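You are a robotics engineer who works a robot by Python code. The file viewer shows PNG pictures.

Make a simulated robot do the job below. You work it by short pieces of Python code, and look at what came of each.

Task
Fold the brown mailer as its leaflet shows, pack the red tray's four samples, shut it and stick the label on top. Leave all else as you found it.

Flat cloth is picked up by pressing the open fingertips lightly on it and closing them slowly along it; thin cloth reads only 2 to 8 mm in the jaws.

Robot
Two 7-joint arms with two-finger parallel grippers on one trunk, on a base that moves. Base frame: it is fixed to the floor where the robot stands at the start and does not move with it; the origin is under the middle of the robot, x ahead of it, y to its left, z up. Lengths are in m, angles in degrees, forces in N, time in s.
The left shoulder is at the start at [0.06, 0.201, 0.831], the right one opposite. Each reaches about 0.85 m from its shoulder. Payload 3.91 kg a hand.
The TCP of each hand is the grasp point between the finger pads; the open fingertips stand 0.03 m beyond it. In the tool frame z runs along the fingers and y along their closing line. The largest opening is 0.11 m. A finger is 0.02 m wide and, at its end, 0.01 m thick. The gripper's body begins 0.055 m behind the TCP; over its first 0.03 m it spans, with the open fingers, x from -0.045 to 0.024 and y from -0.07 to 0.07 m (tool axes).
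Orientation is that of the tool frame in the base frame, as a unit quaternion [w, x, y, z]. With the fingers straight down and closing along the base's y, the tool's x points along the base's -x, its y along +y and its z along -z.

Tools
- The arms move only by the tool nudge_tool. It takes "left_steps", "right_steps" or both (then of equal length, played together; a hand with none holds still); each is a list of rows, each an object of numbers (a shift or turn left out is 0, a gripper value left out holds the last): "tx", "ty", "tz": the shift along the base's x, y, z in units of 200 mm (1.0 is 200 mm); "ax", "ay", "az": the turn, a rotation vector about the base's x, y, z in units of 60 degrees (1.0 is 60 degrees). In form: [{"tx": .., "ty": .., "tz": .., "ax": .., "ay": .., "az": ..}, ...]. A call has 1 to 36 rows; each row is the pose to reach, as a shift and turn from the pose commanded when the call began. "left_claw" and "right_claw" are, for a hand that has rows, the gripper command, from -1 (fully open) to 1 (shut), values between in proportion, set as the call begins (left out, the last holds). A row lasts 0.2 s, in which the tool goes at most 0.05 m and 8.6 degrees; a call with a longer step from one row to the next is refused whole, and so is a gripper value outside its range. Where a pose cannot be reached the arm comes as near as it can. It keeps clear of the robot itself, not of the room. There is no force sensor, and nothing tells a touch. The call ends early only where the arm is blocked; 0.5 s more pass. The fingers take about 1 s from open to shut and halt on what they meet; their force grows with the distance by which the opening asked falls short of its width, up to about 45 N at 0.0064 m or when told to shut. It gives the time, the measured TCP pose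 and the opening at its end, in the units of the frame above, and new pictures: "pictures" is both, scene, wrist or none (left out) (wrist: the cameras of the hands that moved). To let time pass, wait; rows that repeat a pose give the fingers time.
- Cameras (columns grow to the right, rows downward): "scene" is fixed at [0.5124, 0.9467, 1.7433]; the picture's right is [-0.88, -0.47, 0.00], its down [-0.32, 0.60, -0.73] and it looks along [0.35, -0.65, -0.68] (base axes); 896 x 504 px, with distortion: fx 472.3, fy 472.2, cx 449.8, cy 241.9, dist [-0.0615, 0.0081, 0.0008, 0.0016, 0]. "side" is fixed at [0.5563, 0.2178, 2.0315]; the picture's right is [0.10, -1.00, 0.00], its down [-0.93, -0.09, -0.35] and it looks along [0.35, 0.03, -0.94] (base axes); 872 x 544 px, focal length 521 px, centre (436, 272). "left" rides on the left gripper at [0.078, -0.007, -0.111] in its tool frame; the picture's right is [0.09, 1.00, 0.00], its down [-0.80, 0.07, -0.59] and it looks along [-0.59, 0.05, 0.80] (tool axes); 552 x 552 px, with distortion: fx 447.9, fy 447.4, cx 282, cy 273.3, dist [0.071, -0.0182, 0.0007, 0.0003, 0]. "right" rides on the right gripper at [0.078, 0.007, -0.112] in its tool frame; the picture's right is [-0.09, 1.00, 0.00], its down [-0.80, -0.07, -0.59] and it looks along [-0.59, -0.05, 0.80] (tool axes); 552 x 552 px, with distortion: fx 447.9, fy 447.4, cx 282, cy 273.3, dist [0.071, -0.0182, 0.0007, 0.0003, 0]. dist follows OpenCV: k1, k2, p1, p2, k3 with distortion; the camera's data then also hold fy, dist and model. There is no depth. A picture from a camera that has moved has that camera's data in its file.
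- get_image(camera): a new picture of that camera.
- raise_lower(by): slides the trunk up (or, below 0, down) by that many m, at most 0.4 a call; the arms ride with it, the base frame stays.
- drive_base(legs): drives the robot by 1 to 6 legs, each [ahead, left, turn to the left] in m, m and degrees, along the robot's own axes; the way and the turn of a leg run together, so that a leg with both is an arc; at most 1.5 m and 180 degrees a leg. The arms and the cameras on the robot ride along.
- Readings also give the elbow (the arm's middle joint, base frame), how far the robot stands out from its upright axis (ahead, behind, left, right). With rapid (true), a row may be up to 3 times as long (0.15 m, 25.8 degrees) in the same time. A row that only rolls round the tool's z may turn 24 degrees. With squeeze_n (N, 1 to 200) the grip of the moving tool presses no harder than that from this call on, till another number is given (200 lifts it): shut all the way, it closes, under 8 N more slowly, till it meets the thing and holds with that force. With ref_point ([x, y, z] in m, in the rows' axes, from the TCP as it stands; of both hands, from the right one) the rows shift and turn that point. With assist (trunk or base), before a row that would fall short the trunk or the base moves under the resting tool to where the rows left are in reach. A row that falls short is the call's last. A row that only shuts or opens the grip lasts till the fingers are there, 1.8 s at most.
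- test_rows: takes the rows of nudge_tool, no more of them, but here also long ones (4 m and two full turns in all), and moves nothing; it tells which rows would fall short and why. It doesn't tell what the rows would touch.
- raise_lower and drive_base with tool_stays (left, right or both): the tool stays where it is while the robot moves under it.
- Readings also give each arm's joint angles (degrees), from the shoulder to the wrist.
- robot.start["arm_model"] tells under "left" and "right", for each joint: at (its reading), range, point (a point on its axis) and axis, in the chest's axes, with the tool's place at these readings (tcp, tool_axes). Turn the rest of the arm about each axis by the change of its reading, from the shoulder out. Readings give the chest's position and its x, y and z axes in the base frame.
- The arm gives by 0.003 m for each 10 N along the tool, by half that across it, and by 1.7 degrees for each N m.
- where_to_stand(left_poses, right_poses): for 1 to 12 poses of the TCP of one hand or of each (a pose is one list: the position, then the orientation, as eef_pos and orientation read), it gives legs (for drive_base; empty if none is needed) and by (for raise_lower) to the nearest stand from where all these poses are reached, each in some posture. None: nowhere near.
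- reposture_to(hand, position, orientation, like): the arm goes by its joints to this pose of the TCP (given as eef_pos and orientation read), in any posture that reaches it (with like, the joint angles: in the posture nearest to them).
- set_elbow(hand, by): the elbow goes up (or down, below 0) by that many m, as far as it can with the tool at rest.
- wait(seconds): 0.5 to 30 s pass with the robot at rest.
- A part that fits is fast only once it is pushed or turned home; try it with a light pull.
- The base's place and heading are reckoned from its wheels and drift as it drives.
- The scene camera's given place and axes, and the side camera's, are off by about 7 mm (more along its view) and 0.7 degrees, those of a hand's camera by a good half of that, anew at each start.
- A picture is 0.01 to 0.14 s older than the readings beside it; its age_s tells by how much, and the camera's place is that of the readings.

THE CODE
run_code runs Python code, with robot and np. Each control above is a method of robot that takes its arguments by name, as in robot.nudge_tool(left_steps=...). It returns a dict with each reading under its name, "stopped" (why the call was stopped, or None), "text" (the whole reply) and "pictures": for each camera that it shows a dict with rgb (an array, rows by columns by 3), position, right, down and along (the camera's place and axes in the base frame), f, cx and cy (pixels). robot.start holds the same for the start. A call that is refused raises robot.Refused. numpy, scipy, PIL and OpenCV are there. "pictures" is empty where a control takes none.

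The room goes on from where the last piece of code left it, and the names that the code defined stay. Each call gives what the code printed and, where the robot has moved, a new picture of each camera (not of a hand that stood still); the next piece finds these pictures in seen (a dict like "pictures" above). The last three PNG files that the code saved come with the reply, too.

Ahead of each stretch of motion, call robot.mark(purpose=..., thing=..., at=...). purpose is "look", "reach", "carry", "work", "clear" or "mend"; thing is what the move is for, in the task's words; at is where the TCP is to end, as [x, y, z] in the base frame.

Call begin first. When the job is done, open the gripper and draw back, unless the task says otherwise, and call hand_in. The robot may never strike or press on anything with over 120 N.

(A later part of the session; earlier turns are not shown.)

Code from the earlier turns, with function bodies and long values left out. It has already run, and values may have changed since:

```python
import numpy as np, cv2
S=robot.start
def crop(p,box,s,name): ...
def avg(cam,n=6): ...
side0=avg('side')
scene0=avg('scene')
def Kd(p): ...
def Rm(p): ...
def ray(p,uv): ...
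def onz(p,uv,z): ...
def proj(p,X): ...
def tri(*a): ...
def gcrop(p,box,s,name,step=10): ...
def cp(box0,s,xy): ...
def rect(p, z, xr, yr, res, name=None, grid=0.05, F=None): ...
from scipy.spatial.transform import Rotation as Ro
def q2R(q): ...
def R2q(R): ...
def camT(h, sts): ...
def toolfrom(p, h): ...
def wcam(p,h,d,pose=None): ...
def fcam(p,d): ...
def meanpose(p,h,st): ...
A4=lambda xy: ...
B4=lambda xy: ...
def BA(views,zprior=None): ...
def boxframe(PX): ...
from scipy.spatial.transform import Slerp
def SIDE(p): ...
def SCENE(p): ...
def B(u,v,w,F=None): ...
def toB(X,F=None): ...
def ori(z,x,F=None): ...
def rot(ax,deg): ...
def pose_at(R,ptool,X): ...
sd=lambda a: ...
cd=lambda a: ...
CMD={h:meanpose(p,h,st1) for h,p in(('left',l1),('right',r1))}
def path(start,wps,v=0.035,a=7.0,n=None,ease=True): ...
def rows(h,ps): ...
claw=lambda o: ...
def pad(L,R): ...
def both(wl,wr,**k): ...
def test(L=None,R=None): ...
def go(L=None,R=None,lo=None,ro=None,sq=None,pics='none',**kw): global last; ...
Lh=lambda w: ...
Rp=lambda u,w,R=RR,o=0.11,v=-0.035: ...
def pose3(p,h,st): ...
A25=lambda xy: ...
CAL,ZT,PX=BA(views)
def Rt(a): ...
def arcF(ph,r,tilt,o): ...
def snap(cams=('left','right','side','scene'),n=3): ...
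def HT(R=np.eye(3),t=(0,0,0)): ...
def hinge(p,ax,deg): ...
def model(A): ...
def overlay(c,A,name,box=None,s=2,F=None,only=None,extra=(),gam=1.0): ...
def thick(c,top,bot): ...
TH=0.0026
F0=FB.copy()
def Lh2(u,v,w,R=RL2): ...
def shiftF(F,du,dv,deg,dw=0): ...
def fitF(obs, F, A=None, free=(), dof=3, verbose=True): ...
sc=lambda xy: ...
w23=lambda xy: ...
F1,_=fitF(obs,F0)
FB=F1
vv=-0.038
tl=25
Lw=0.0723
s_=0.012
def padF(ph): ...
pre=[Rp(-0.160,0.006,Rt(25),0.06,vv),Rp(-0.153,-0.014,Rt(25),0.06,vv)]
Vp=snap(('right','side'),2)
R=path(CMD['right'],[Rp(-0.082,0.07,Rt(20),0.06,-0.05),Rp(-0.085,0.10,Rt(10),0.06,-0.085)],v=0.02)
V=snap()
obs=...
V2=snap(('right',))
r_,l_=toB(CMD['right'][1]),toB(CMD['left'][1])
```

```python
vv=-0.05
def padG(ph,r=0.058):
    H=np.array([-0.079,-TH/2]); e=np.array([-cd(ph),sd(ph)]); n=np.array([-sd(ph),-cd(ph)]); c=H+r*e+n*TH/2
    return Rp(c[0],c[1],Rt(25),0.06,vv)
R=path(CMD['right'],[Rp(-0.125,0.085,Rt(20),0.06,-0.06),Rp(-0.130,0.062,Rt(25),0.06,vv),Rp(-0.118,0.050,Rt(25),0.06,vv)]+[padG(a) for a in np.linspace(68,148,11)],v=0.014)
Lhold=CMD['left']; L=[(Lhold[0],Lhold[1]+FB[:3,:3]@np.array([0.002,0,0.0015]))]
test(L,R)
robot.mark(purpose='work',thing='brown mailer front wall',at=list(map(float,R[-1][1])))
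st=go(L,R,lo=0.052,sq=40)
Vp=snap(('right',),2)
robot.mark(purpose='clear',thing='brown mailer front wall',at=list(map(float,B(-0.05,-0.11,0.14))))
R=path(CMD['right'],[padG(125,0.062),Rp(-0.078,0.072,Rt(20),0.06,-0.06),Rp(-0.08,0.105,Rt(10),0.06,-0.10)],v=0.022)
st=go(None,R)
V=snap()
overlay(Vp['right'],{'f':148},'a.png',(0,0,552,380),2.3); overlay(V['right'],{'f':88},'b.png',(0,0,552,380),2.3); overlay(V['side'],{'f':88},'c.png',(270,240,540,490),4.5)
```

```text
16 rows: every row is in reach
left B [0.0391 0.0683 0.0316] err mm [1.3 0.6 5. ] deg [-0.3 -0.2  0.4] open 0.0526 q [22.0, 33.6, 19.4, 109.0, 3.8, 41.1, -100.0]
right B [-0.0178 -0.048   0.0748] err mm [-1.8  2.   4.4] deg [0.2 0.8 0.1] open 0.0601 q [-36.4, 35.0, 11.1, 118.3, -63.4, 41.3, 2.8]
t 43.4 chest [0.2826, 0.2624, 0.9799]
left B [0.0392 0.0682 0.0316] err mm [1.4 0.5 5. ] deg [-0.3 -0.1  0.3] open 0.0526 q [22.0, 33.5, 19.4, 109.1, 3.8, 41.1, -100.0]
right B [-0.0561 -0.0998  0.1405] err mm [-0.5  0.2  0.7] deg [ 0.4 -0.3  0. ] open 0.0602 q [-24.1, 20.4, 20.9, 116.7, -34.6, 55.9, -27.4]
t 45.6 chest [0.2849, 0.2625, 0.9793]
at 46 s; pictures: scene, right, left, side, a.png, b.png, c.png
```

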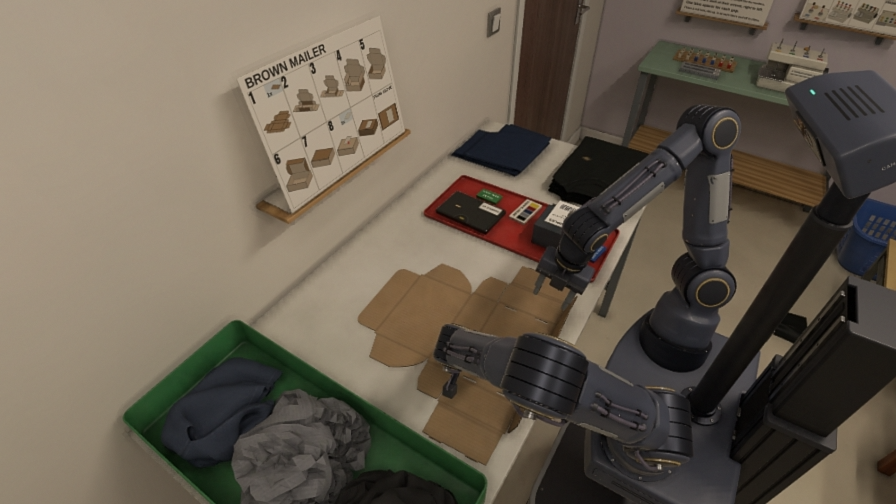

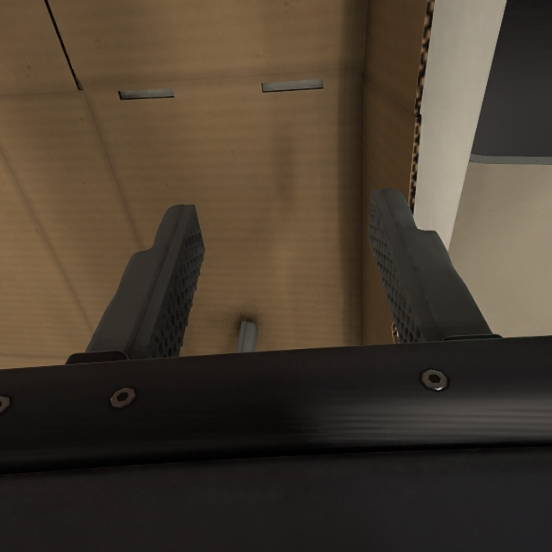

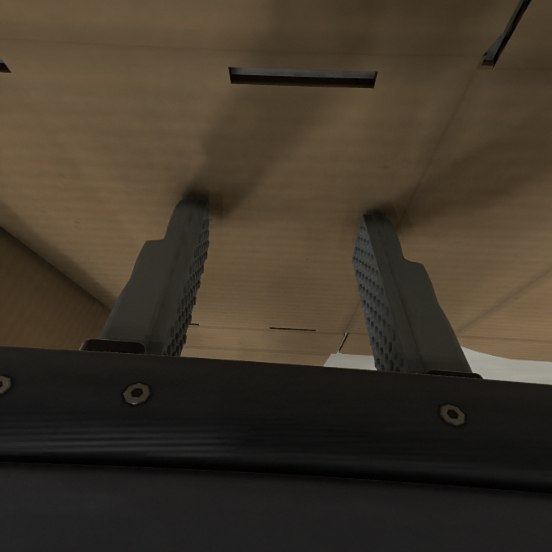

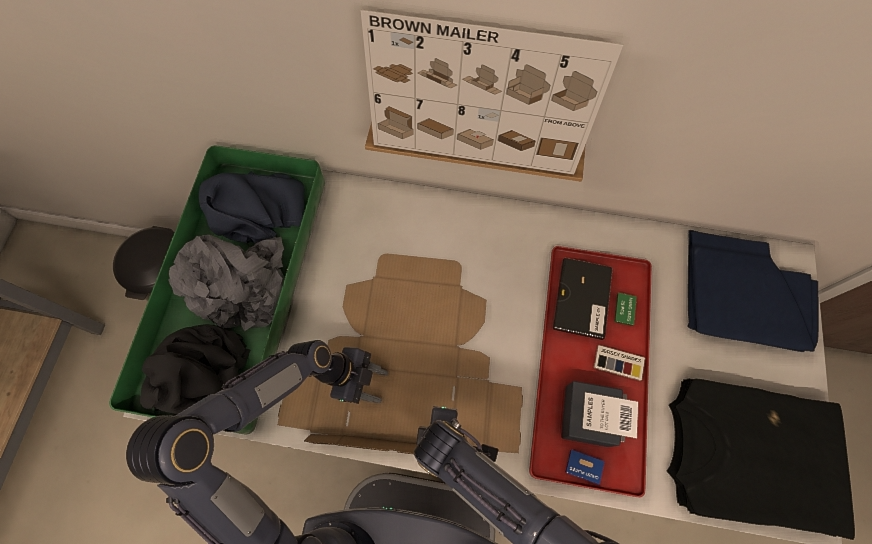

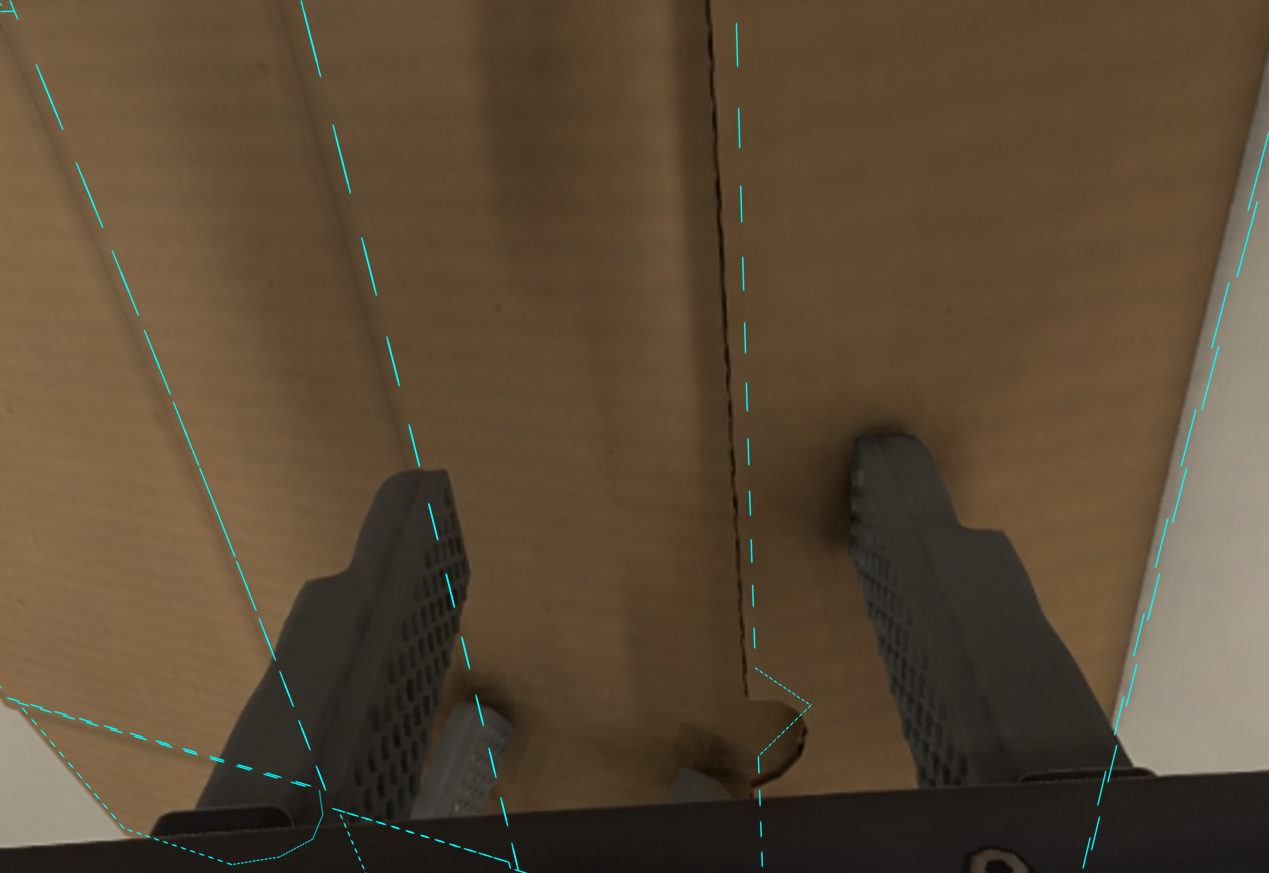

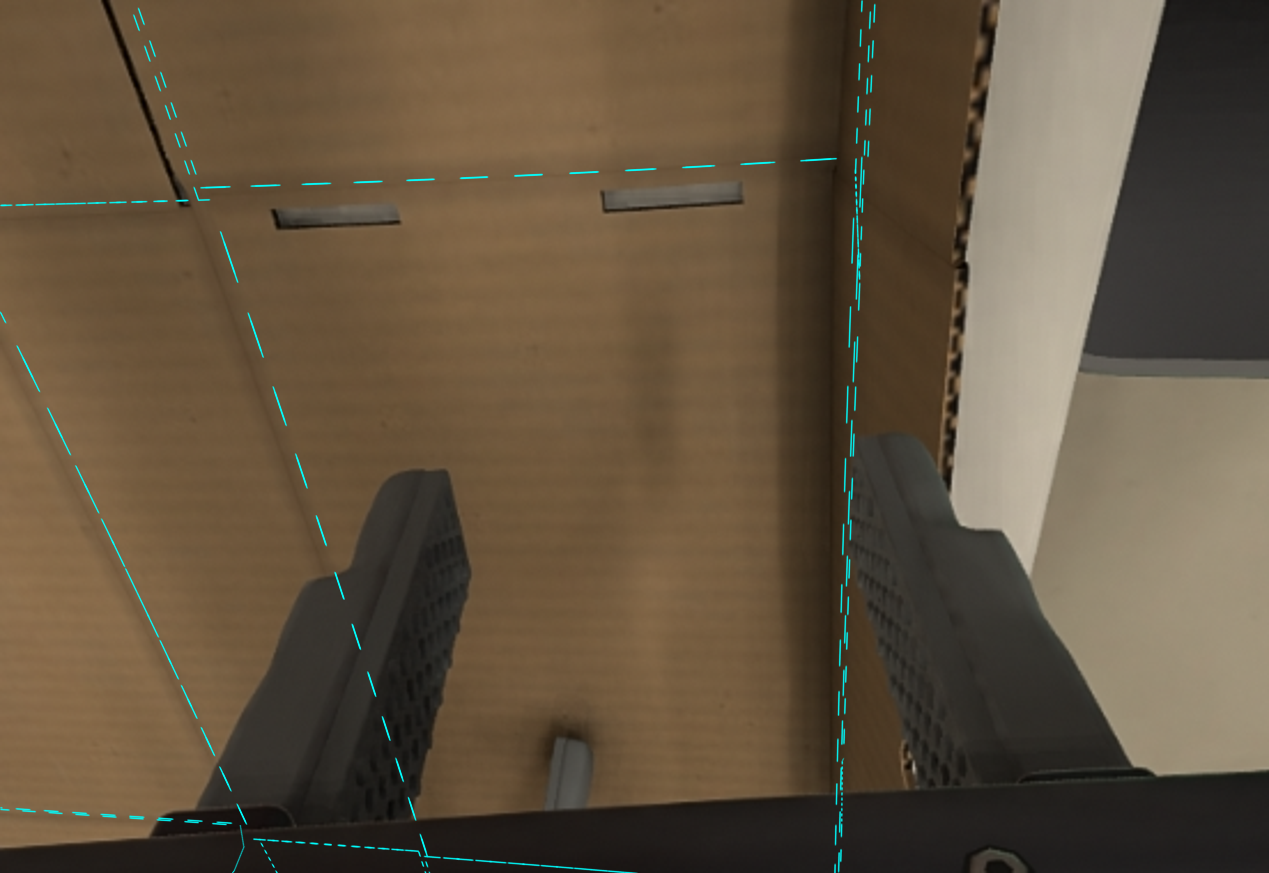

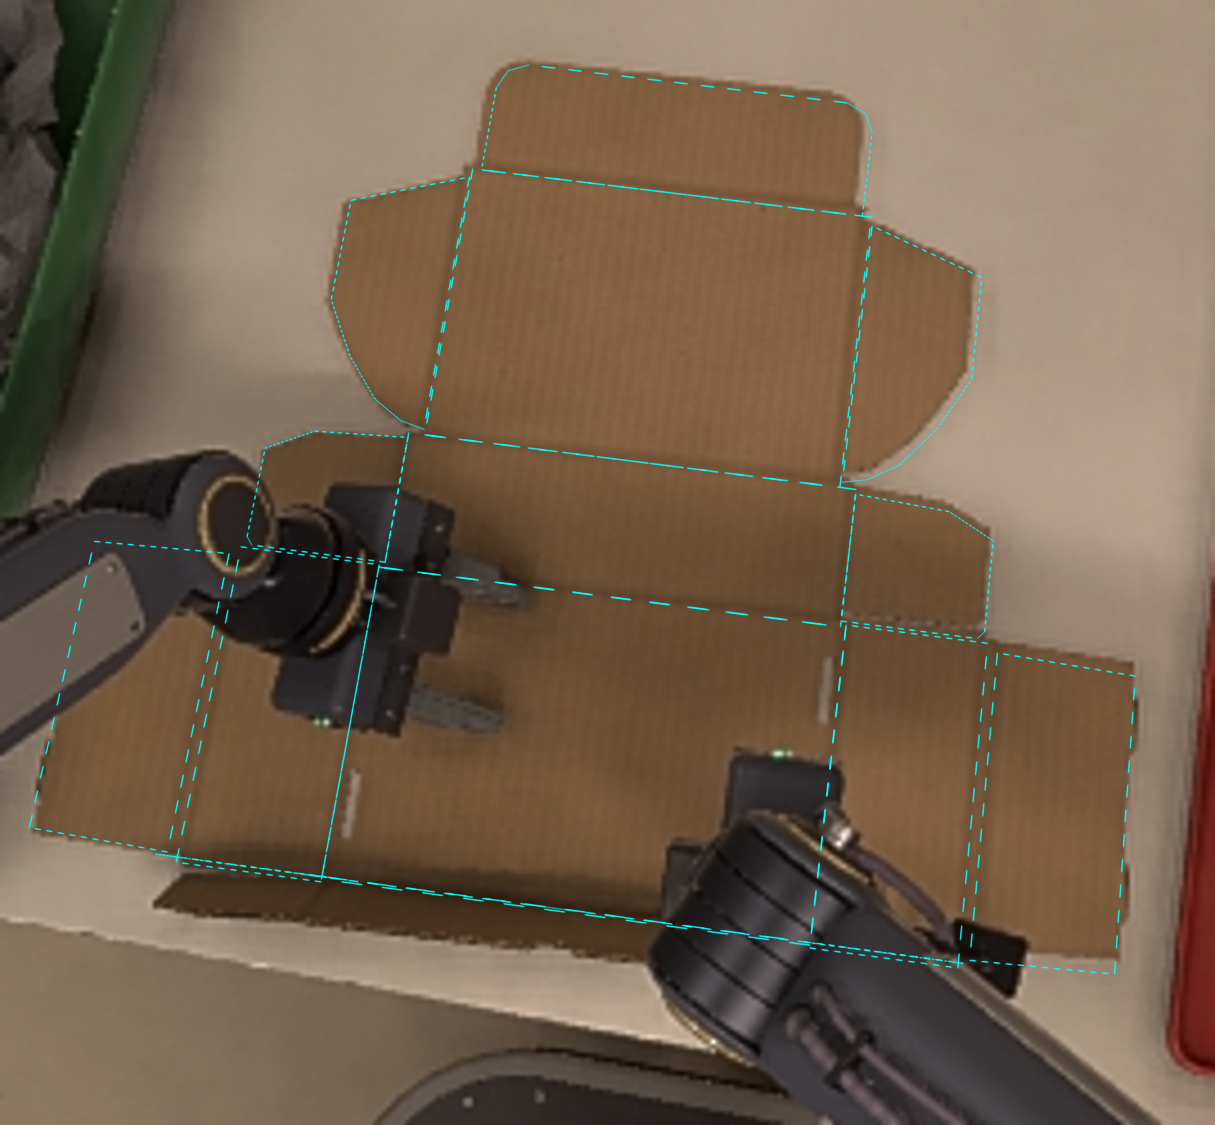

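```python
obs=[(V['side'],p,sc(xy),0.5) for p,xy in [((-.0733,.2748,0),(31,829)),((.0733,-.2748,0),(1133,662)),((-.0733,-.2748,0),(1119,959)),((.278,.176,0),(346,201)),((.278,-.176,0),(973,270)),((.134,-.1954,0),(990,529)),(('efL',3),(153,904))]]
obs+=[(V['right'],p,w23(xy),3) for p,xy in [((.0584,-.1195,0),(271,209)),((.0254,-.1147,0),(401,223)),((-.0584,-.1195,0),(742,182)),((-.0254,-.1147,0),(603,213)),(('f',1),(954,268))]]
F2,A=fitF(obs,FB,{'f':69},('f',)); FB=F2
_,A2=fitF([(Vp['right'],('f',2),w23((747,698)),1),(Vp['right'],('f',4),w23((752,790)),1)],FB,{'f':143},('f',),dof=0)
# bin rim and tray outline
def line3(c1,p1,c2,p2):
    pl=[]
    for c,p in((c1,p1),(c2,p2)):
        o,a=ray(c,p[0]); _,b=ray(c,p[1]); n=np.cross(a,b); pl.append((n,n@o))
    out=[]
    for u in(-0.1,0.1,0.3):
        out.append(toB(np.linalg.solve([pl[0][0],pl[1][0],FB[:3,0]],[pl[0][1],pl[1][1],FB[:3,0]@B(u,0,0)])))
    return out
gcrop(side0,(100,135,340,445),3.5,'a.png'); gcrop(scene0,(110,300,510,504),3.3,'b.png'); gcrop(side0,(520,235,670,505),5,'c.png')
```

```text
centre in F0 [-0.0682  0.0187 -0.    ] yaw 3.54 {'f': 69.5} res [-0.2  1.6  0.2 -0.3 -0.4 -0.1 -1.9 -0.4  0.2 -1.5 -0.3 -0.1 -0.4 -4.2  0.2 -0.4  0.4 -0.3  0.6 -0.7  0.5 -0.6  3.1 -1.6]
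centre in F0 [-0.0682  0.0187  0.    ] yaw 3.54 {'f': 140.5} res [ 3.6 -1.4  3.6 -2.2]
at 46 s; pictures: a.png, b.png, c.png
```

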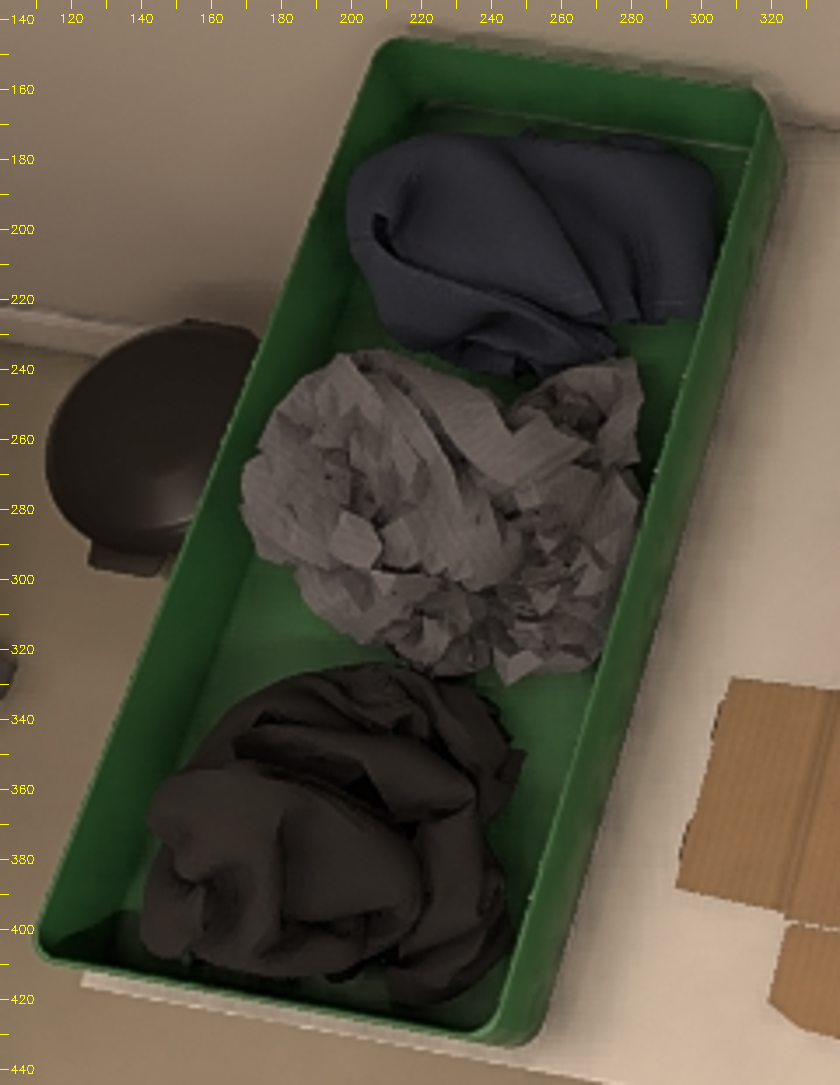

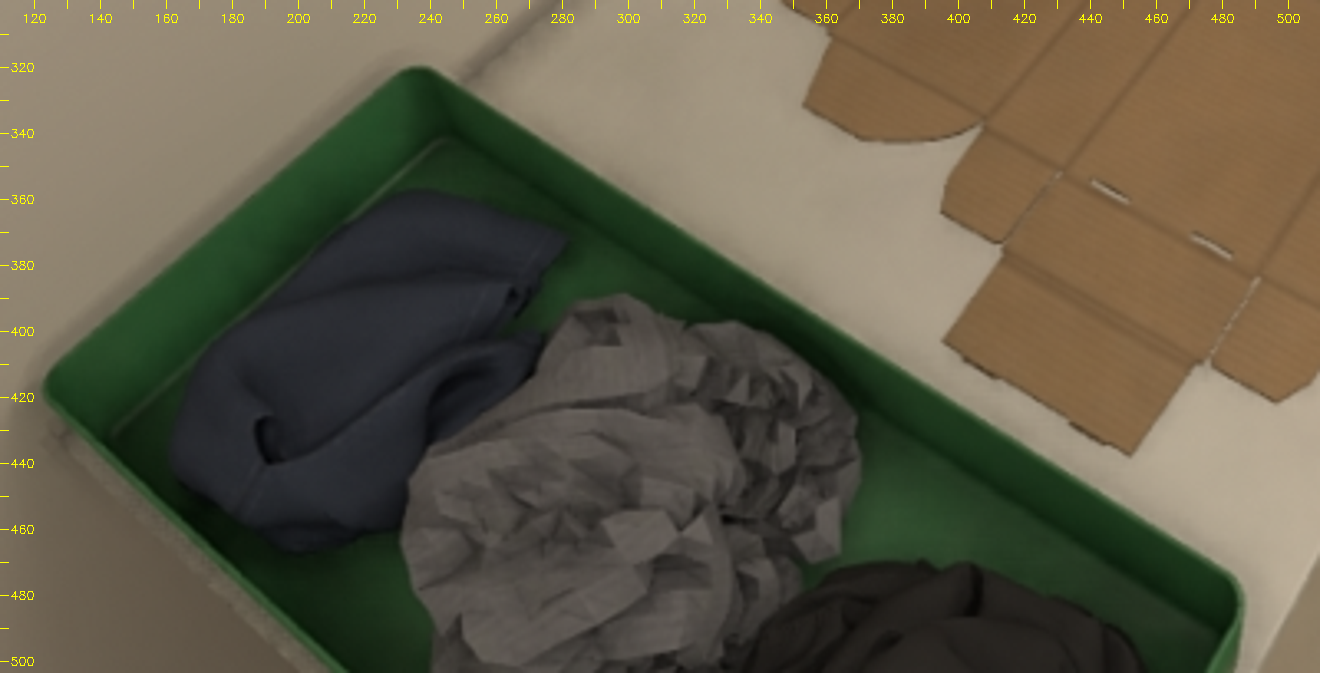

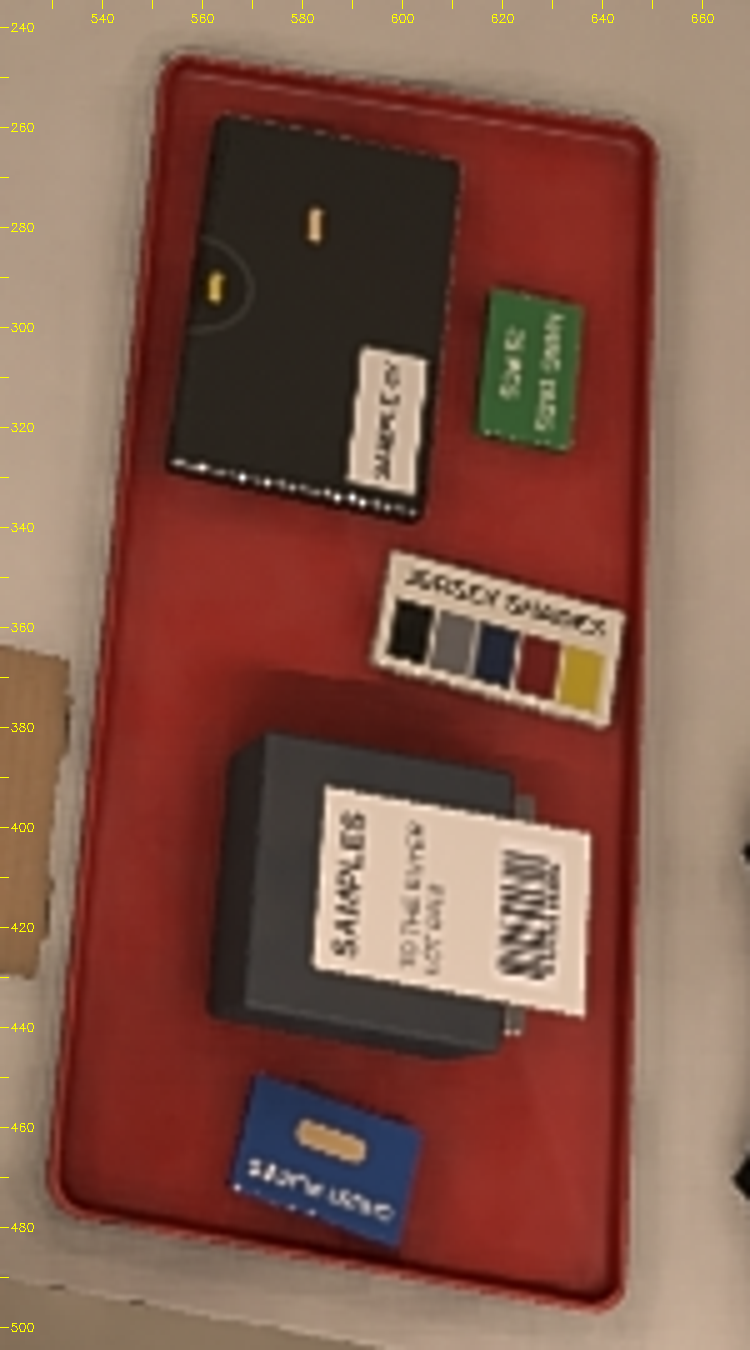

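```python
s0=SIDE(side0); c0=SCENE(scene0)
print('bin rim',line3(s0,[cp((100,135),3.5,p) for p in((766,112),(501,1010))],c0,[cp((110,300),3.3,p) for p in((435,72),(1225,568))]))
OB={}
for nm,a,b in [('shirt',[(218,116),(461,162),(422,512),(168,464)],[(157,300),(283,186),(574,308),(458,430)]),
 ('green',[(492,288),(585,305),(570,448),(476,431)],[(400,212),(440,173),(553,216),(515,257)]),
 ('shades',[(391,549),(625,611),(608,727),(371,662)],[(594,341),(702,235),(794,273),(686,382)]),
 ('blue',[(256,1072),(424,1129),(400,1240),(232,1186)],[(1015,563),(1095,483),(1181,522),(1102,606)]),
 ('disp',[(267,732),(515,774),(497,1050),(245,1005)],[(746,386),(835,272),(1058,345),(968,474)]),
 ('label',[(326,786),(591,833),(584,1017),(313,968)],[(808,363),(900,243),(1045,291),(960,421)]),
 ('tray',[(170,60),(652,135),(618,1305),(55,1205)],[(85,320),(320,92),(1255,428),(1090,733)])]:
    X=np.array([tri((s0,cp((520,235),5,p)),(c0,cp((410,160),6,q)))[0] for p,q in zip(a,b)]); OB[nm]=X
    print(nm,X.round(4).tolist(),'sides',np.linalg.norm(X-np.roll(X,1,0),axis=1).round(4)); print('   inB',toB(X).round(3).tolist())
```

```text
bin rim [array([-0.1   ,  0.3215,  0.0862]), array([0.1   , 0.3092, 0.0843]), array([0.3   , 0.2969, 0.0825])]
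shirt [[1.0824, -0.0548, 0.8165], [1.0707, -0.1768, 0.8145], [0.8886, -0.1557, 0.8123], [0.8991, -0.0332, 0.818]] sides [0.1846 0.1226 0.1833 0.1231]
   inB [[0.402, -0.36, 0.015], [0.391, -0.482, 0.013], [0.209, -0.463, 0.011], [0.218, -0.341, 0.017]]
green [[1.0071, -0.1928, 0.8085], [1.0041, -0.2393, 0.8056], [0.93, -0.2283, 0.8087], [0.933, -0.1826, 0.8109]] sides [0.0748 0.0467 0.075  0.0459]
   inB [[0.328, -0.499, 0.008], [0.325, -0.546, 0.005], [0.251, -0.535, 0.008], [0.253, -0.49, 0.01]]
shades [[0.871, -0.1426, 0.8062], [0.8524, -0.2521, 0.8077], [0.7962, -0.2412, 0.8099], [0.8156, -0.1322, 0.8079]] sides [0.0563 0.1111 0.0573 0.1107]
   inB [[0.191, -0.45, 0.005], [0.174, -0.56, 0.007], [0.117, -0.55, 0.009], [0.136, -0.441, 0.007]]
blue [[0.627, -0.0797, 0.8093], [0.6094, -0.154, 0.8089], [0.5634, -0.1419, 0.8125], [0.5802, -0.0692, 0.8107]] sides [0.048  0.0764 0.0477 0.0746]
   inB [[-0.054, -0.39, 0.008], [-0.07, -0.464, 0.008], [-0.117, -0.453, 0.012], [-0.101, -0.38, 0.01]]
disp [[0.7669, -0.0677, 0.8734], [0.76, -0.1778, 0.8683], [0.6428, -0.1647, 0.8759], [0.6527, -0.0596, 0.8712]] sides [0.1145 0.1104 0.1182 0.1057]
   inB [[0.086, -0.377, 0.072], [0.08, -0.487, 0.067], [-0.037, -0.475, 0.075], [-0.028, -0.37, 0.07]]
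label [[0.7452, -0.0924, 0.8779], [0.7368, -0.208, 0.8745], [0.6599, -0.2013, 0.877], [0.6682, -0.0872, 0.8768]] sides [0.0772 0.1159 0.0773 0.1145]
   inB [[0.065, -0.401, 0.077], [0.058, -0.517, 0.073], [-0.019, -0.511, 0.076], [-0.012, -0.397, 0.076]]
tray [[1.1139, -0.032, 0.8079], [1.0975, -0.2752, 0.8082], [0.5471, -0.2379, 0.8049], [0.5642, 0.0065, 0.8042]] sides [0.5511 0.2438 0.5516 0.2451]
   inB [[0.433, -0.337, 0.007], [0.419, -0.581, 0.007], [-0.132, -0.549, 0.004], [-0.117, -0.304, 0.003]]
at 46 s; pictures: none, as the robot has not moved
```

```python
import itertools
def hand_boxes(o):
    b={'body':((-0.024,0.024),(-0.07,0.07),(-0.105,-0.06)),'slide':((-0.016,0.016),(-0.07,0.07),(-0.06,-0.055)),'motor':((-0.062,-0.02),(-0.022,0.022),(-0.115,-0.07)),
       'cam':((0.068,0.106),(-0.025,0.025),(-0.14,-0.104)),'camarm':((0.03,0.08),(-0.012,0.012),(-0.145,-0.12)),'cyl':((-0.04,0.04),(-0.04,0.04),(-0.17,-0.105)),'wrist':((-0.048,0.048),(-0.048,0.048),(-0.25,-0.165))}
    for s,n in((1,'p'),(-1,'m')):
        b['tip'+n]=((-0.01,0.01),tuple(sorted((s*o/2,s*(o/2+0.01)))),(0.003,0.03)); b['fin'+n]=((-0.01,0.01),tuple(sorted((s*o/2,s*(o/2+0.017)))),(-0.055,0.003))
    return b
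def box_edges(b,pose):
    R,t=pose; c=np.array(list(itertools.product(*b)))@R.T+t
    return [c[[0,1,3,2,0,4,5,7,6,4]],c[[1,5]],c[[3,7]],c[[2,6]]]
def hand_lines(pose,o): return [e for b in hand_boxes(o).values() for e in box_edges(b,pose)]
p0={h:(q2R(S[h+'_orientation']),np.array(S[h+'_eef_pos'])) for h in('left','right')}
overlay(fcam(scene0,np.zeros(6)+CAL['scene']*0.8),None,'a.png',(620,160,740,300),8,extra=hand_lines(p0['right'],0.11),gam=0.6)
overlay(V['side'],None,'b.png',(290,325,410,425),9,extra=hand_lines(CMD['left'],0.052),gam=0.6)
overlay(V['scene'],None,'c.png',(510,200,630,320),8,extra=hand_lines(CMD['right'],0.06),gam=0.6)
```

```text
at 46 s; pictures: a.png, b.png, c.png
```

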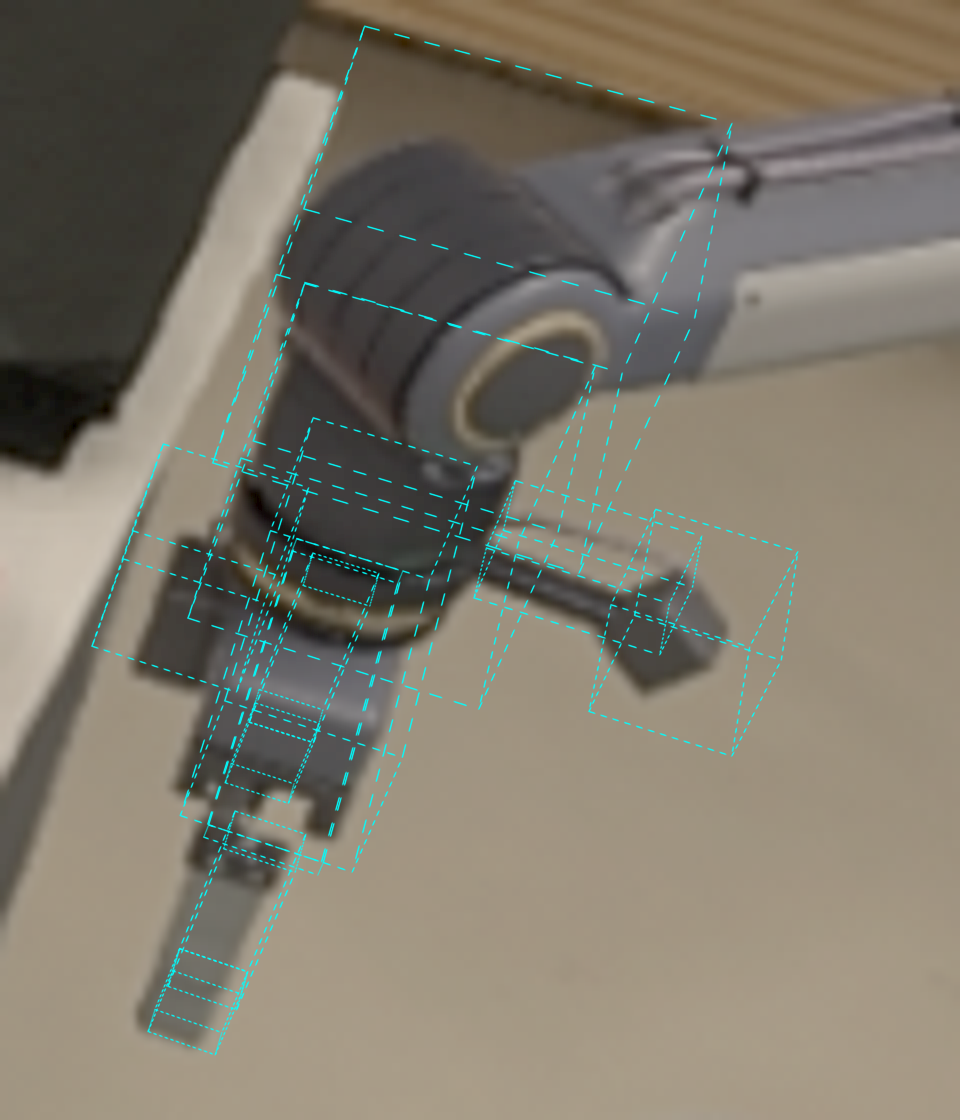

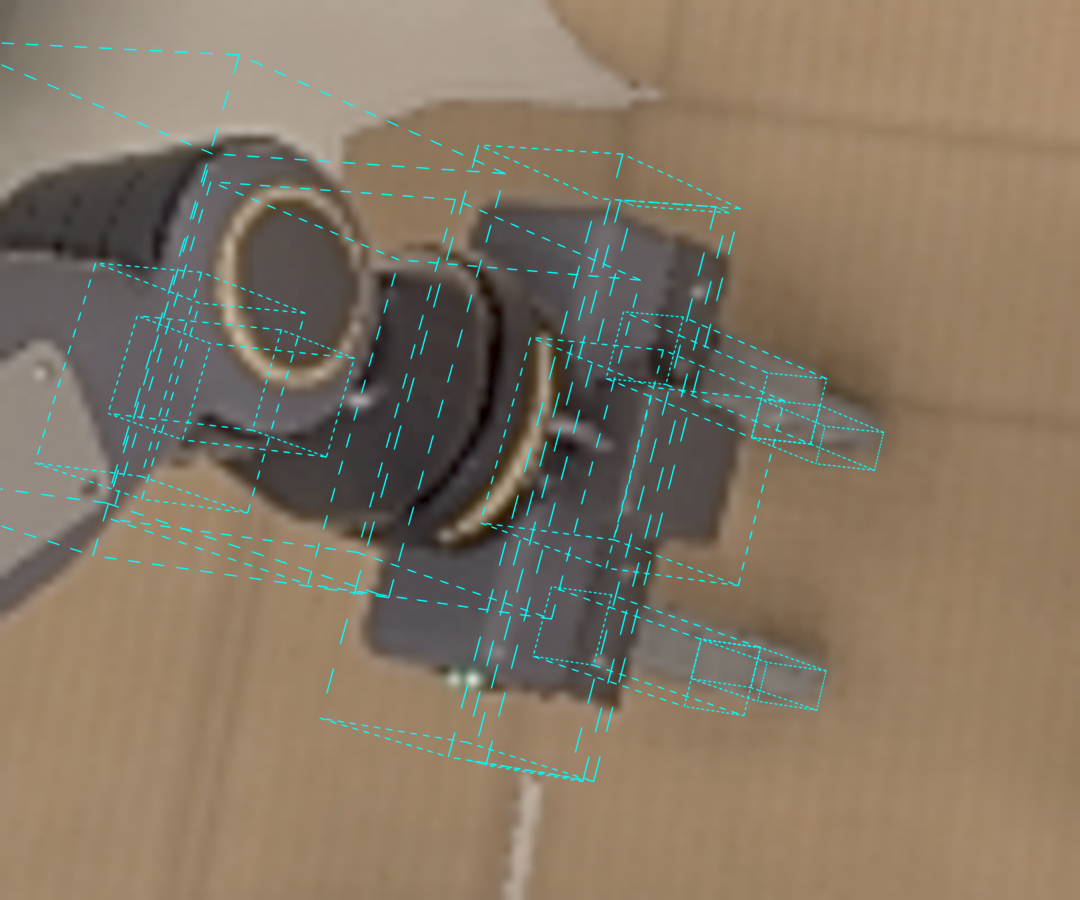

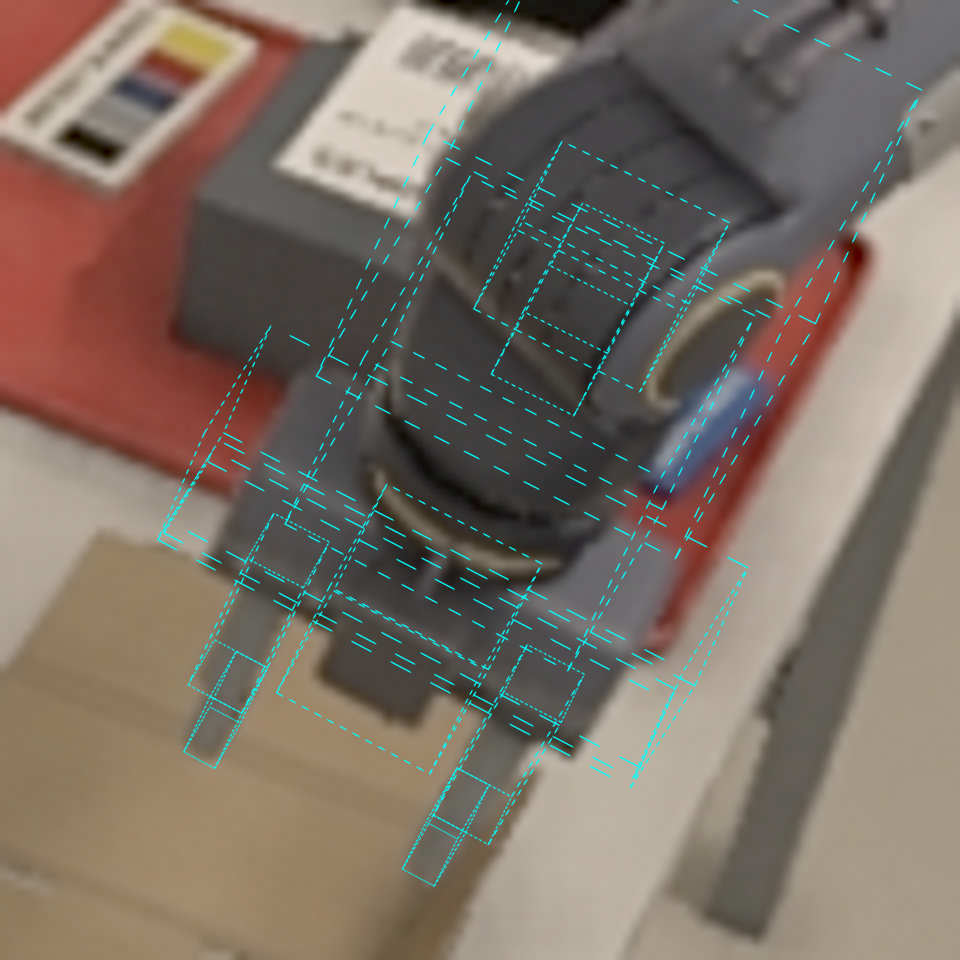

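```python
from matplotlib.path import Path as MPath
```

```text
Traceback (most recent call last):
  File "code33", line 2, in <module>
    from matplotlib.path import Path as MPath
ModuleNotFoundError: No module named 'matplotlib'
at 46 s; pictures: none, as the robot has not moved
```

```python
def hand_boxes(o):
    b={'body':((-0.024,0.024),(-0.058,0.058),(-0.105,-0.056)),'motor':((-0.048,-0.02),(-0.017,0.017),(-0.105,-0.062)),
       'cam':((0.068,0.100),(-0.021,0.021),(-0.135,-0.102)),'camarm':((0.03,0.08),(-0.012,0.012),(-0.14,-0.115)),'cyl':((-0.035,0.035),(-0.035,0.035),(-0.175,-0.105)),'wrist':((-0.04,0.04),(-0.04,0.04),(-0.24,-0.172))}
    for s,n in((1,'p'),(-1,'m')):
        b['tip'+n]=((-0.01,0.01),tuple(sorted((s*o/2,s*(o/2+0.01)))),(0.003,0.03)); b['fin'+n]=((-0.01,0.01),tuple(sorted((s*o/2,s*(o/2+0.016)))),(-0.056,0.003))
    return b
_hc={}
def hand_pts(o):
    o=round(o,3)
    if o not in _hc:
        d={}
        for k,b in hand_boxes(o).items():
            g=[np.linspace(a,c,max(2,int(np.ceil((c-a)/0.005))+1)) for a,c in b]; Q=np.array(list(itertools.product(*g)))
            d[k]=Q[np.any([(Q[:,i]==b[i][0])|(Q[:,i]==b[i][1]) for i in range(3)],0)]
        _hc[o]=d
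    return _hc[o]
def panelT(A):
    g=lambda k:A.get(k,0); w=-TH/2; T={'base':np.eye(4)}
    T['f']=hinge((-.079,0,w),(0,1,0),g('f')); T['b']=hinge((.079,0,w),(0,-1,0),g('b')); T['l']=T['b']@hinge((.152,0,w),(0,-1,0),g('l')); T['t']=T['l']@hinge((.305,0,w),(0,-1,0),g('t'))
    for s,n in((1,'L'),(-1,'R')):
        T['ef'+n]=T['f']@hinge((0,s*.1207,w),(s,0,0),g('ef'+n)); T['eb'+n]=T['b']@hinge((0,s*.1207,w),(s,0,0),g('eb'+n))
        T['s'+n]=hinge((0,s*.1235,w),(s,0,0),g('s'+n)); T['i'+n]=T['s'+n]@hinge((0,s*.1975,w),(s,0,0),g('i'+n)/2)@hinge((0,s*.203,w),(s,0,0),g('i'+n)/2)
        T['w'+n]=T['l']@hinge((0,s*.112,w),(s,0,0),g('w'+n))
    return T
FLAT={k:v[:,:2] for k,v in model({}).items()}
def polydist(Q,Pg):
    a=Pg; b=np.roll(Pg,-1,0); d=b-a; w=Q[:,None,:]-a[None]; t=np.clip((w*d).sum(2)/(d*d).sum(1),0,1)
    dist=np.linalg.norm(w-t[...,None]*d,axis=2).min(1)
    y=Q[:,1:2]; cr=((a[:,1]>y)!=(b[:,1]>y))&(Q[:,0:1]<d[:,0]*(y-a[:,1])/(d[:,1]+1e-15)+a[:,0]); return np.where(cr.sum(1)%2==1,0,dist)
ENV={'table':((-0.199,0.6),(-1,0.7),(-0.05,-0.0020)),'bin':((-0.18,0.52),(0.328,0.66),(-0.01,0.088)),'tray':((-0.197,0.365),(-0.535,-0.288),(-0.01,0.009)),
     'disp':((-0.088,0.035),(-0.50,-0.352),(0,0.079)),'shirt':((0.155,0.345),(-0.44,-0.308),(0,0.017)),'blue':((-0.17,-0.11),(-0.455,-0.365),(0,0.013)),'pile':((-0.17,0.2),(-1,-0.58),(0,0.045))}
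def clear(pose,o,F,A,skip=(),thr=0.012,env=True):
    R,t=pose; out={}; T=panelT(A) if A is not None else {}
    for part,Q in hand_pts(o).items():
        X=Q@R.T+t
        for k,M in T.items():
            if k in skip and part[:3] in('tip','fin'): continue
            G=np.linalg.inv(F@M); Y=X@G[:3,:3].T+G[:3,3]; dz=np.maximum(np.abs(Y[:,2]+TH/2)-TH/2,0); m=dz<thr
            if m.any():
                d=np.hypot(polydist(Y[m,:2],FLAT[k]),dz[m]).min()
                if d<thr: out[part+'/'+k]=round(d*1000)
        if env:
            Y=toB(X,F0)
            for k,b in ENV.items():
                b=np.array(b); q=np.maximum(b[:,0]-Y,Y-b[:,1]); d=(np.linalg.norm(np.maximum(q,0),axis=1)+np.minimum(q.max(1),0)).min()
                if d<thr: out[part+'/'+k]=round(d*1000)
    return out
from scipy.spatial import cKDTree
def hh(pl,ol,pr,orr):
    a=np.vstack(list(hand_pts(ol).values()))@pl[0].T+pl[1]; b=np.vstack(list(hand_pts(orr).values()))@pr[0].T+pr[1]
    return round(cKDTree(a).query(b)[0].min()*1000)
for k in('shirt','disp','blue','tray'): print(k,toB(OB[k],F0).round(3).tolist())
print('bin',toB(B(-0.1,0.3215,0),F0),toB(B(0.3,0.2969,0),F0))
def M2p(M): return (M[:3,:3].copy(),M[:3,3].copy())
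I4=np.eye(4)
def gripM(p,z,x): return HT(ori(z,x,I4),p)
# grips in the flat blank's coordinates
GL=gripM((-0.079-0.054,0.05,-TH/2),(cd(25),-sd(25),0),(0,1,0))
GR=gripM((0.25,-0.160,-TH/2),(-sd(5),cd(5),0),(-1,0,0))
def hands(F,A): T=panelT(A); return M2p(F@T['f']@GL),M2p(F@T['wR']@GR)
def rollF(F,deg,v=0.195): return F@hinge((0,v,-TH),(-np.sign(v),0,0),deg)
Fr=rollF(FB,11); F3=shiftF(F0,0.02,0.02,0)
def mixF(Fa,Fb,s): return HT(Slerp([0,1],Ro.from_matrix([Fa[:3,:3],Fb[:3,:3]]))(s).as_matrix(),Fa[:3,3]*(1-s)+Fb[:3,3]*s)
seq=[(FB,dict(f=80)),(Fr,dict(f=80,wR=19)),(rollF(FB,5),dict(f=80,b=15,l=5,wR=15)),(mixF(FB,F3,0.15),dict(f=78,b=35,l=0,wR=8)),(mixF(FB,F3,0.5),dict(f=72,b=65,l=0,wR=0)),(mixF(FB,F3,0.85),dict(f=66,b=100,l=-5)),(F3,dict(f=63,b=135,l=-12))]
for F,A in seq:
    pl,pr=hands(F,A); print(A,'L',clear(pl,0.003,F,A,('f',),0.02),'R',clear(pr,0.003,F,A,('wR',),0.02),hh(pl,0,pr,0))
Ls=[hands(F,A)[0] for F,A in seq]; Rs=[hands(*seq[1])[1]]*2+[hands(F,A)[1] for F,A in seq[2:]]
test(Ls,None); test(None,Rs)
```

```text
shirt [[0.355, -0.316, 0.015], [0.352, -0.439, 0.013], [0.169, -0.431, 0.011], [0.17, -0.308, 0.017]]
disp [[0.041, -0.352, 0.072], [0.042, -0.462, 0.067], [-0.076, -0.458, 0.075], [-0.073, -0.352, 0.07]]
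blue [[-0.098, -0.374, 0.008], [-0.11, -0.449, 0.008], [-0.157, -0.44, 0.012], [-0.145, -0.367, 0.01]]
tray [[0.385, -0.291, 0.007], [0.386, -0.535, 0.007], [-0.166, -0.537, 0.004], [-0.167, -0.292, 0.003]]
bin [-0.1878  0.3334 -0.    ] [ 0.2129  0.3335 -0.    ]
{'f': 80} L {} R {'body/table': -23, 'motor/table': -16, 'cam/table': -20, 'cam/tray': 14, 'camarm/table': -11, 'camarm/tray': 12, 'cyl/table': -23, 'cyl/tray': -8, 'cyl/shirt': 4, 'wrist/table': -24, 'wrist/tray': -9, 'wrist/shirt': -8, 'tipp/l': 17, 'tipp/table': 2, 'finp/table': 2, 'tipm/l': 17, 'tipm/table': -11, 'finm/table': -17} 351
{'f': 80, 'wR': 19} L {} R {'tipp/l': 17, 'tipm/l': 17} 349
{'f': 80, 'b': 15, 'l': 5, 'wR': 15} L {} R {'tipp/l': 17, 'tipm/l': 17} 327
{'f': 78, 'b': 35, 'l': 0, 'wR': 8} L {} R {'tipp/l': 17, 'tipm/l': 17} 308
{'f': 72, 'b': 65, 'l': 0, 'wR': 0} L {'tipm/table': 19} R {'tipp/l': 17, 'tipm/l': 17} 269
{'f': 66, 'b': 100, 'l': -5} L {'tipm/table': 17} R {'tipp/l': 17, 'tipm/l': 17} 221
{'f': 63, 'b': 135, 'l': -12} L {'tipm/table': 16} R {'wrist/disp': 14, 'tipp/l': 17, 'tipm/l': 17} 183
7 rows: every row is in reach
7 rows: every row is in reach
at 46 s; pictures: scene, side
```

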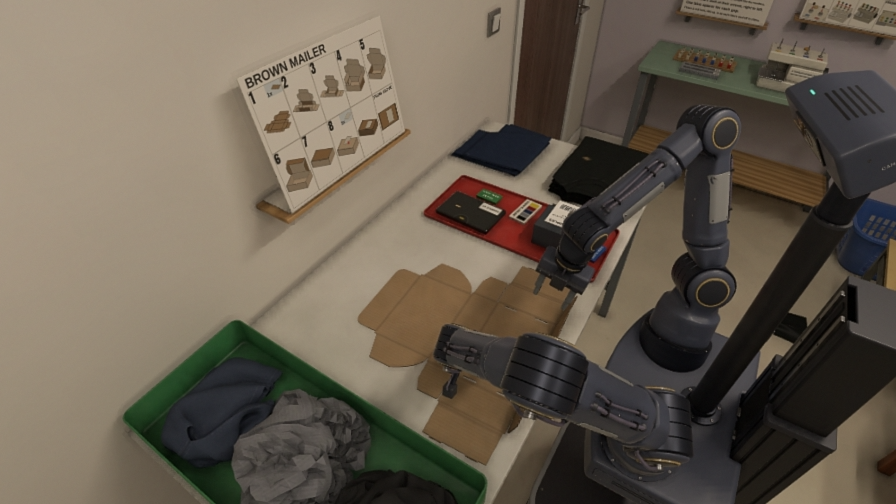

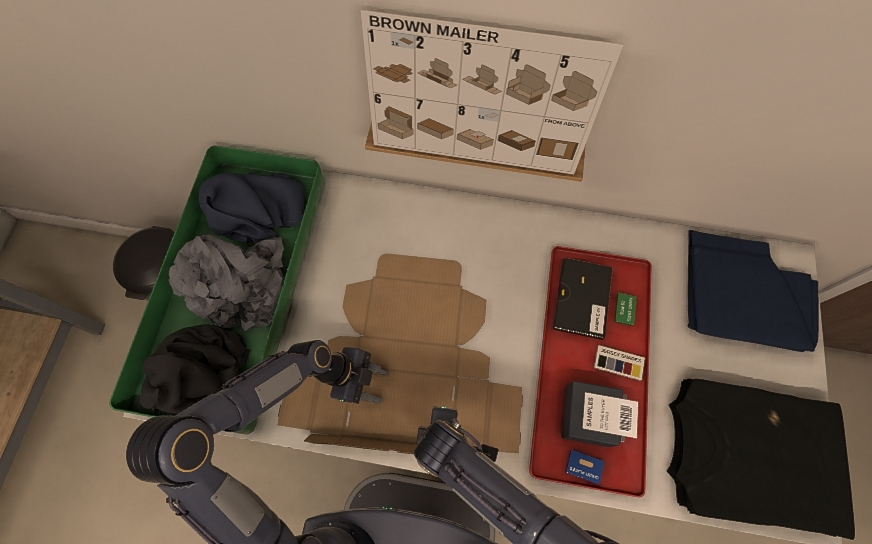

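```python
def back(p,d): return (p[0],p[1]-p[0][:,2]*d)
def sh(p,du=0,dv=0,dw=0,F=None): return (p[0],p[1]+(FB if F is None else F)[:3,:3]@np.array([du,dv,dw]))
def mixp(a,b,s): return (Slerp([0,1],Ro.from_matrix([a[0],b[0]]))(s).as_matrix(),a[1]*(1-s)+b[1]*s)
def chk(ps,o,F,A,skip=(),thr=0.01):
    for i,p in enumerate(ps):
        c=clear(p,o,F,A,skip,thr)
        if c: print('  row',i,c)
pl=hands(FB,dict(f=71.5))[0]; Fr=rollF(FB,11); pr=hands(Fr,dict(f=72,wR=19))[1]
up=sh(pl,-0.058*cd(71),0,0.058*sd(71))
m1=sh(mixp(CMD['left'],up,0.12),0,0,0.04); m2=sh(mixp(CMD['left'],up,0.7),0,0,0.035)
hov=back(pr,0.068)
L,R=both([m1,m2,up,pl],[sh(mixp(CMD['right'],hov,0.5),0,0,0.03),hov])
chk(L,0.05,FB,dict(f=69.5)); print('-'); chk(R,0.05,FB,dict(f=69.5)); print([hh(a,.05,b,.05) for a,b in zip(L,R)])
test(L,R); test([pl,hands(Fr,dict(f=72))[0]],None)
```

```text
row 0 {'tipp/base': 2, 'tipp/b': 9, 'tipp/table': 4, 'tipm/base': 2, 'tipm/table': 4}
-
[158, 157, 154, 154, 157, 153, 152, 159, 176, 199, 223, 253, 283, 306, 328, 348, 362, 367]
18 rows: every row is in reach
2 rows: every row is in reach
at 46 s; pictures: scene, side
```

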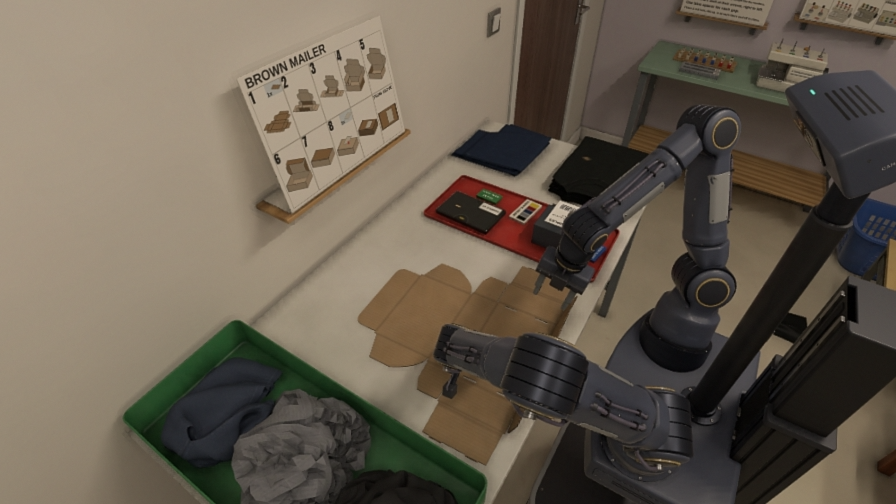

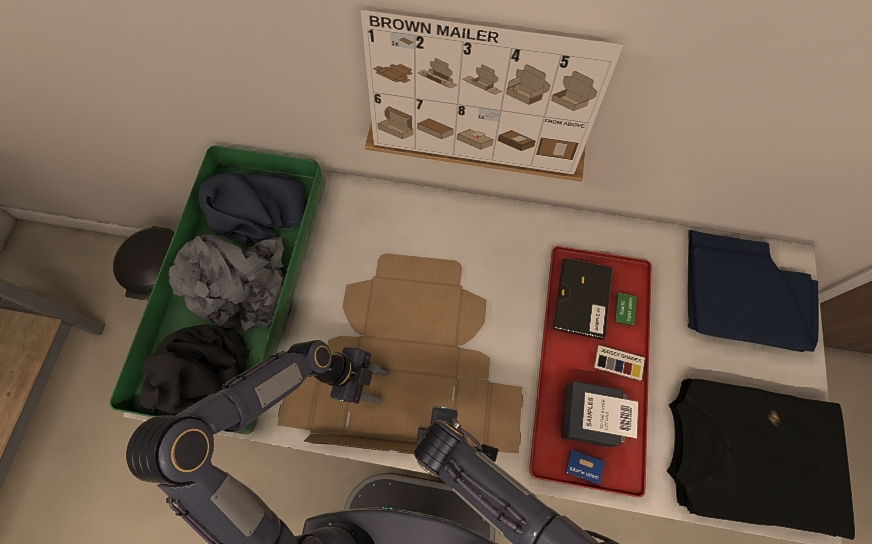

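```python
for a in(0,4,8,11,13): print(a,clear(hov,0.05,rollF(FB,a),dict(f=72),(),0.012))
robot.mark(purpose='reach',thing='brown mailer front wall and lid wing',at=list(map(float,pl[1])))
st=go(L,R,lo=0.05,ro=0.05)
V=snap(('left',),2); overlay(V['left'],dict(f=69.5),'a.png',(0,0,552,380),2.3)
```

```text
0 {}
4 {}
8 {}
11 {}
13 {}
left B [-0.0955  0.0494  0.0514] err mm [ 0.7 -0.6  1.5] deg [ 0.2  0.2 -0.2] open 0.0496 q [15.1, 9.0, 21.6, 148.2, -4.2, 5.0, -84.3]
right B [ 0.2572 -0.2058  0.1153] err mm [1.3 0.5 0.2] deg [ 0.1 -0.   0.2] open 0.05 q [9.3, 74.5, 18.2, 20.5, 21.4, 96.8, -6.9]
t 50.3 chest [0.2859, 0.2614, 0.9797]
at 50 s; pictures: scene, right, left, side, a.png
```

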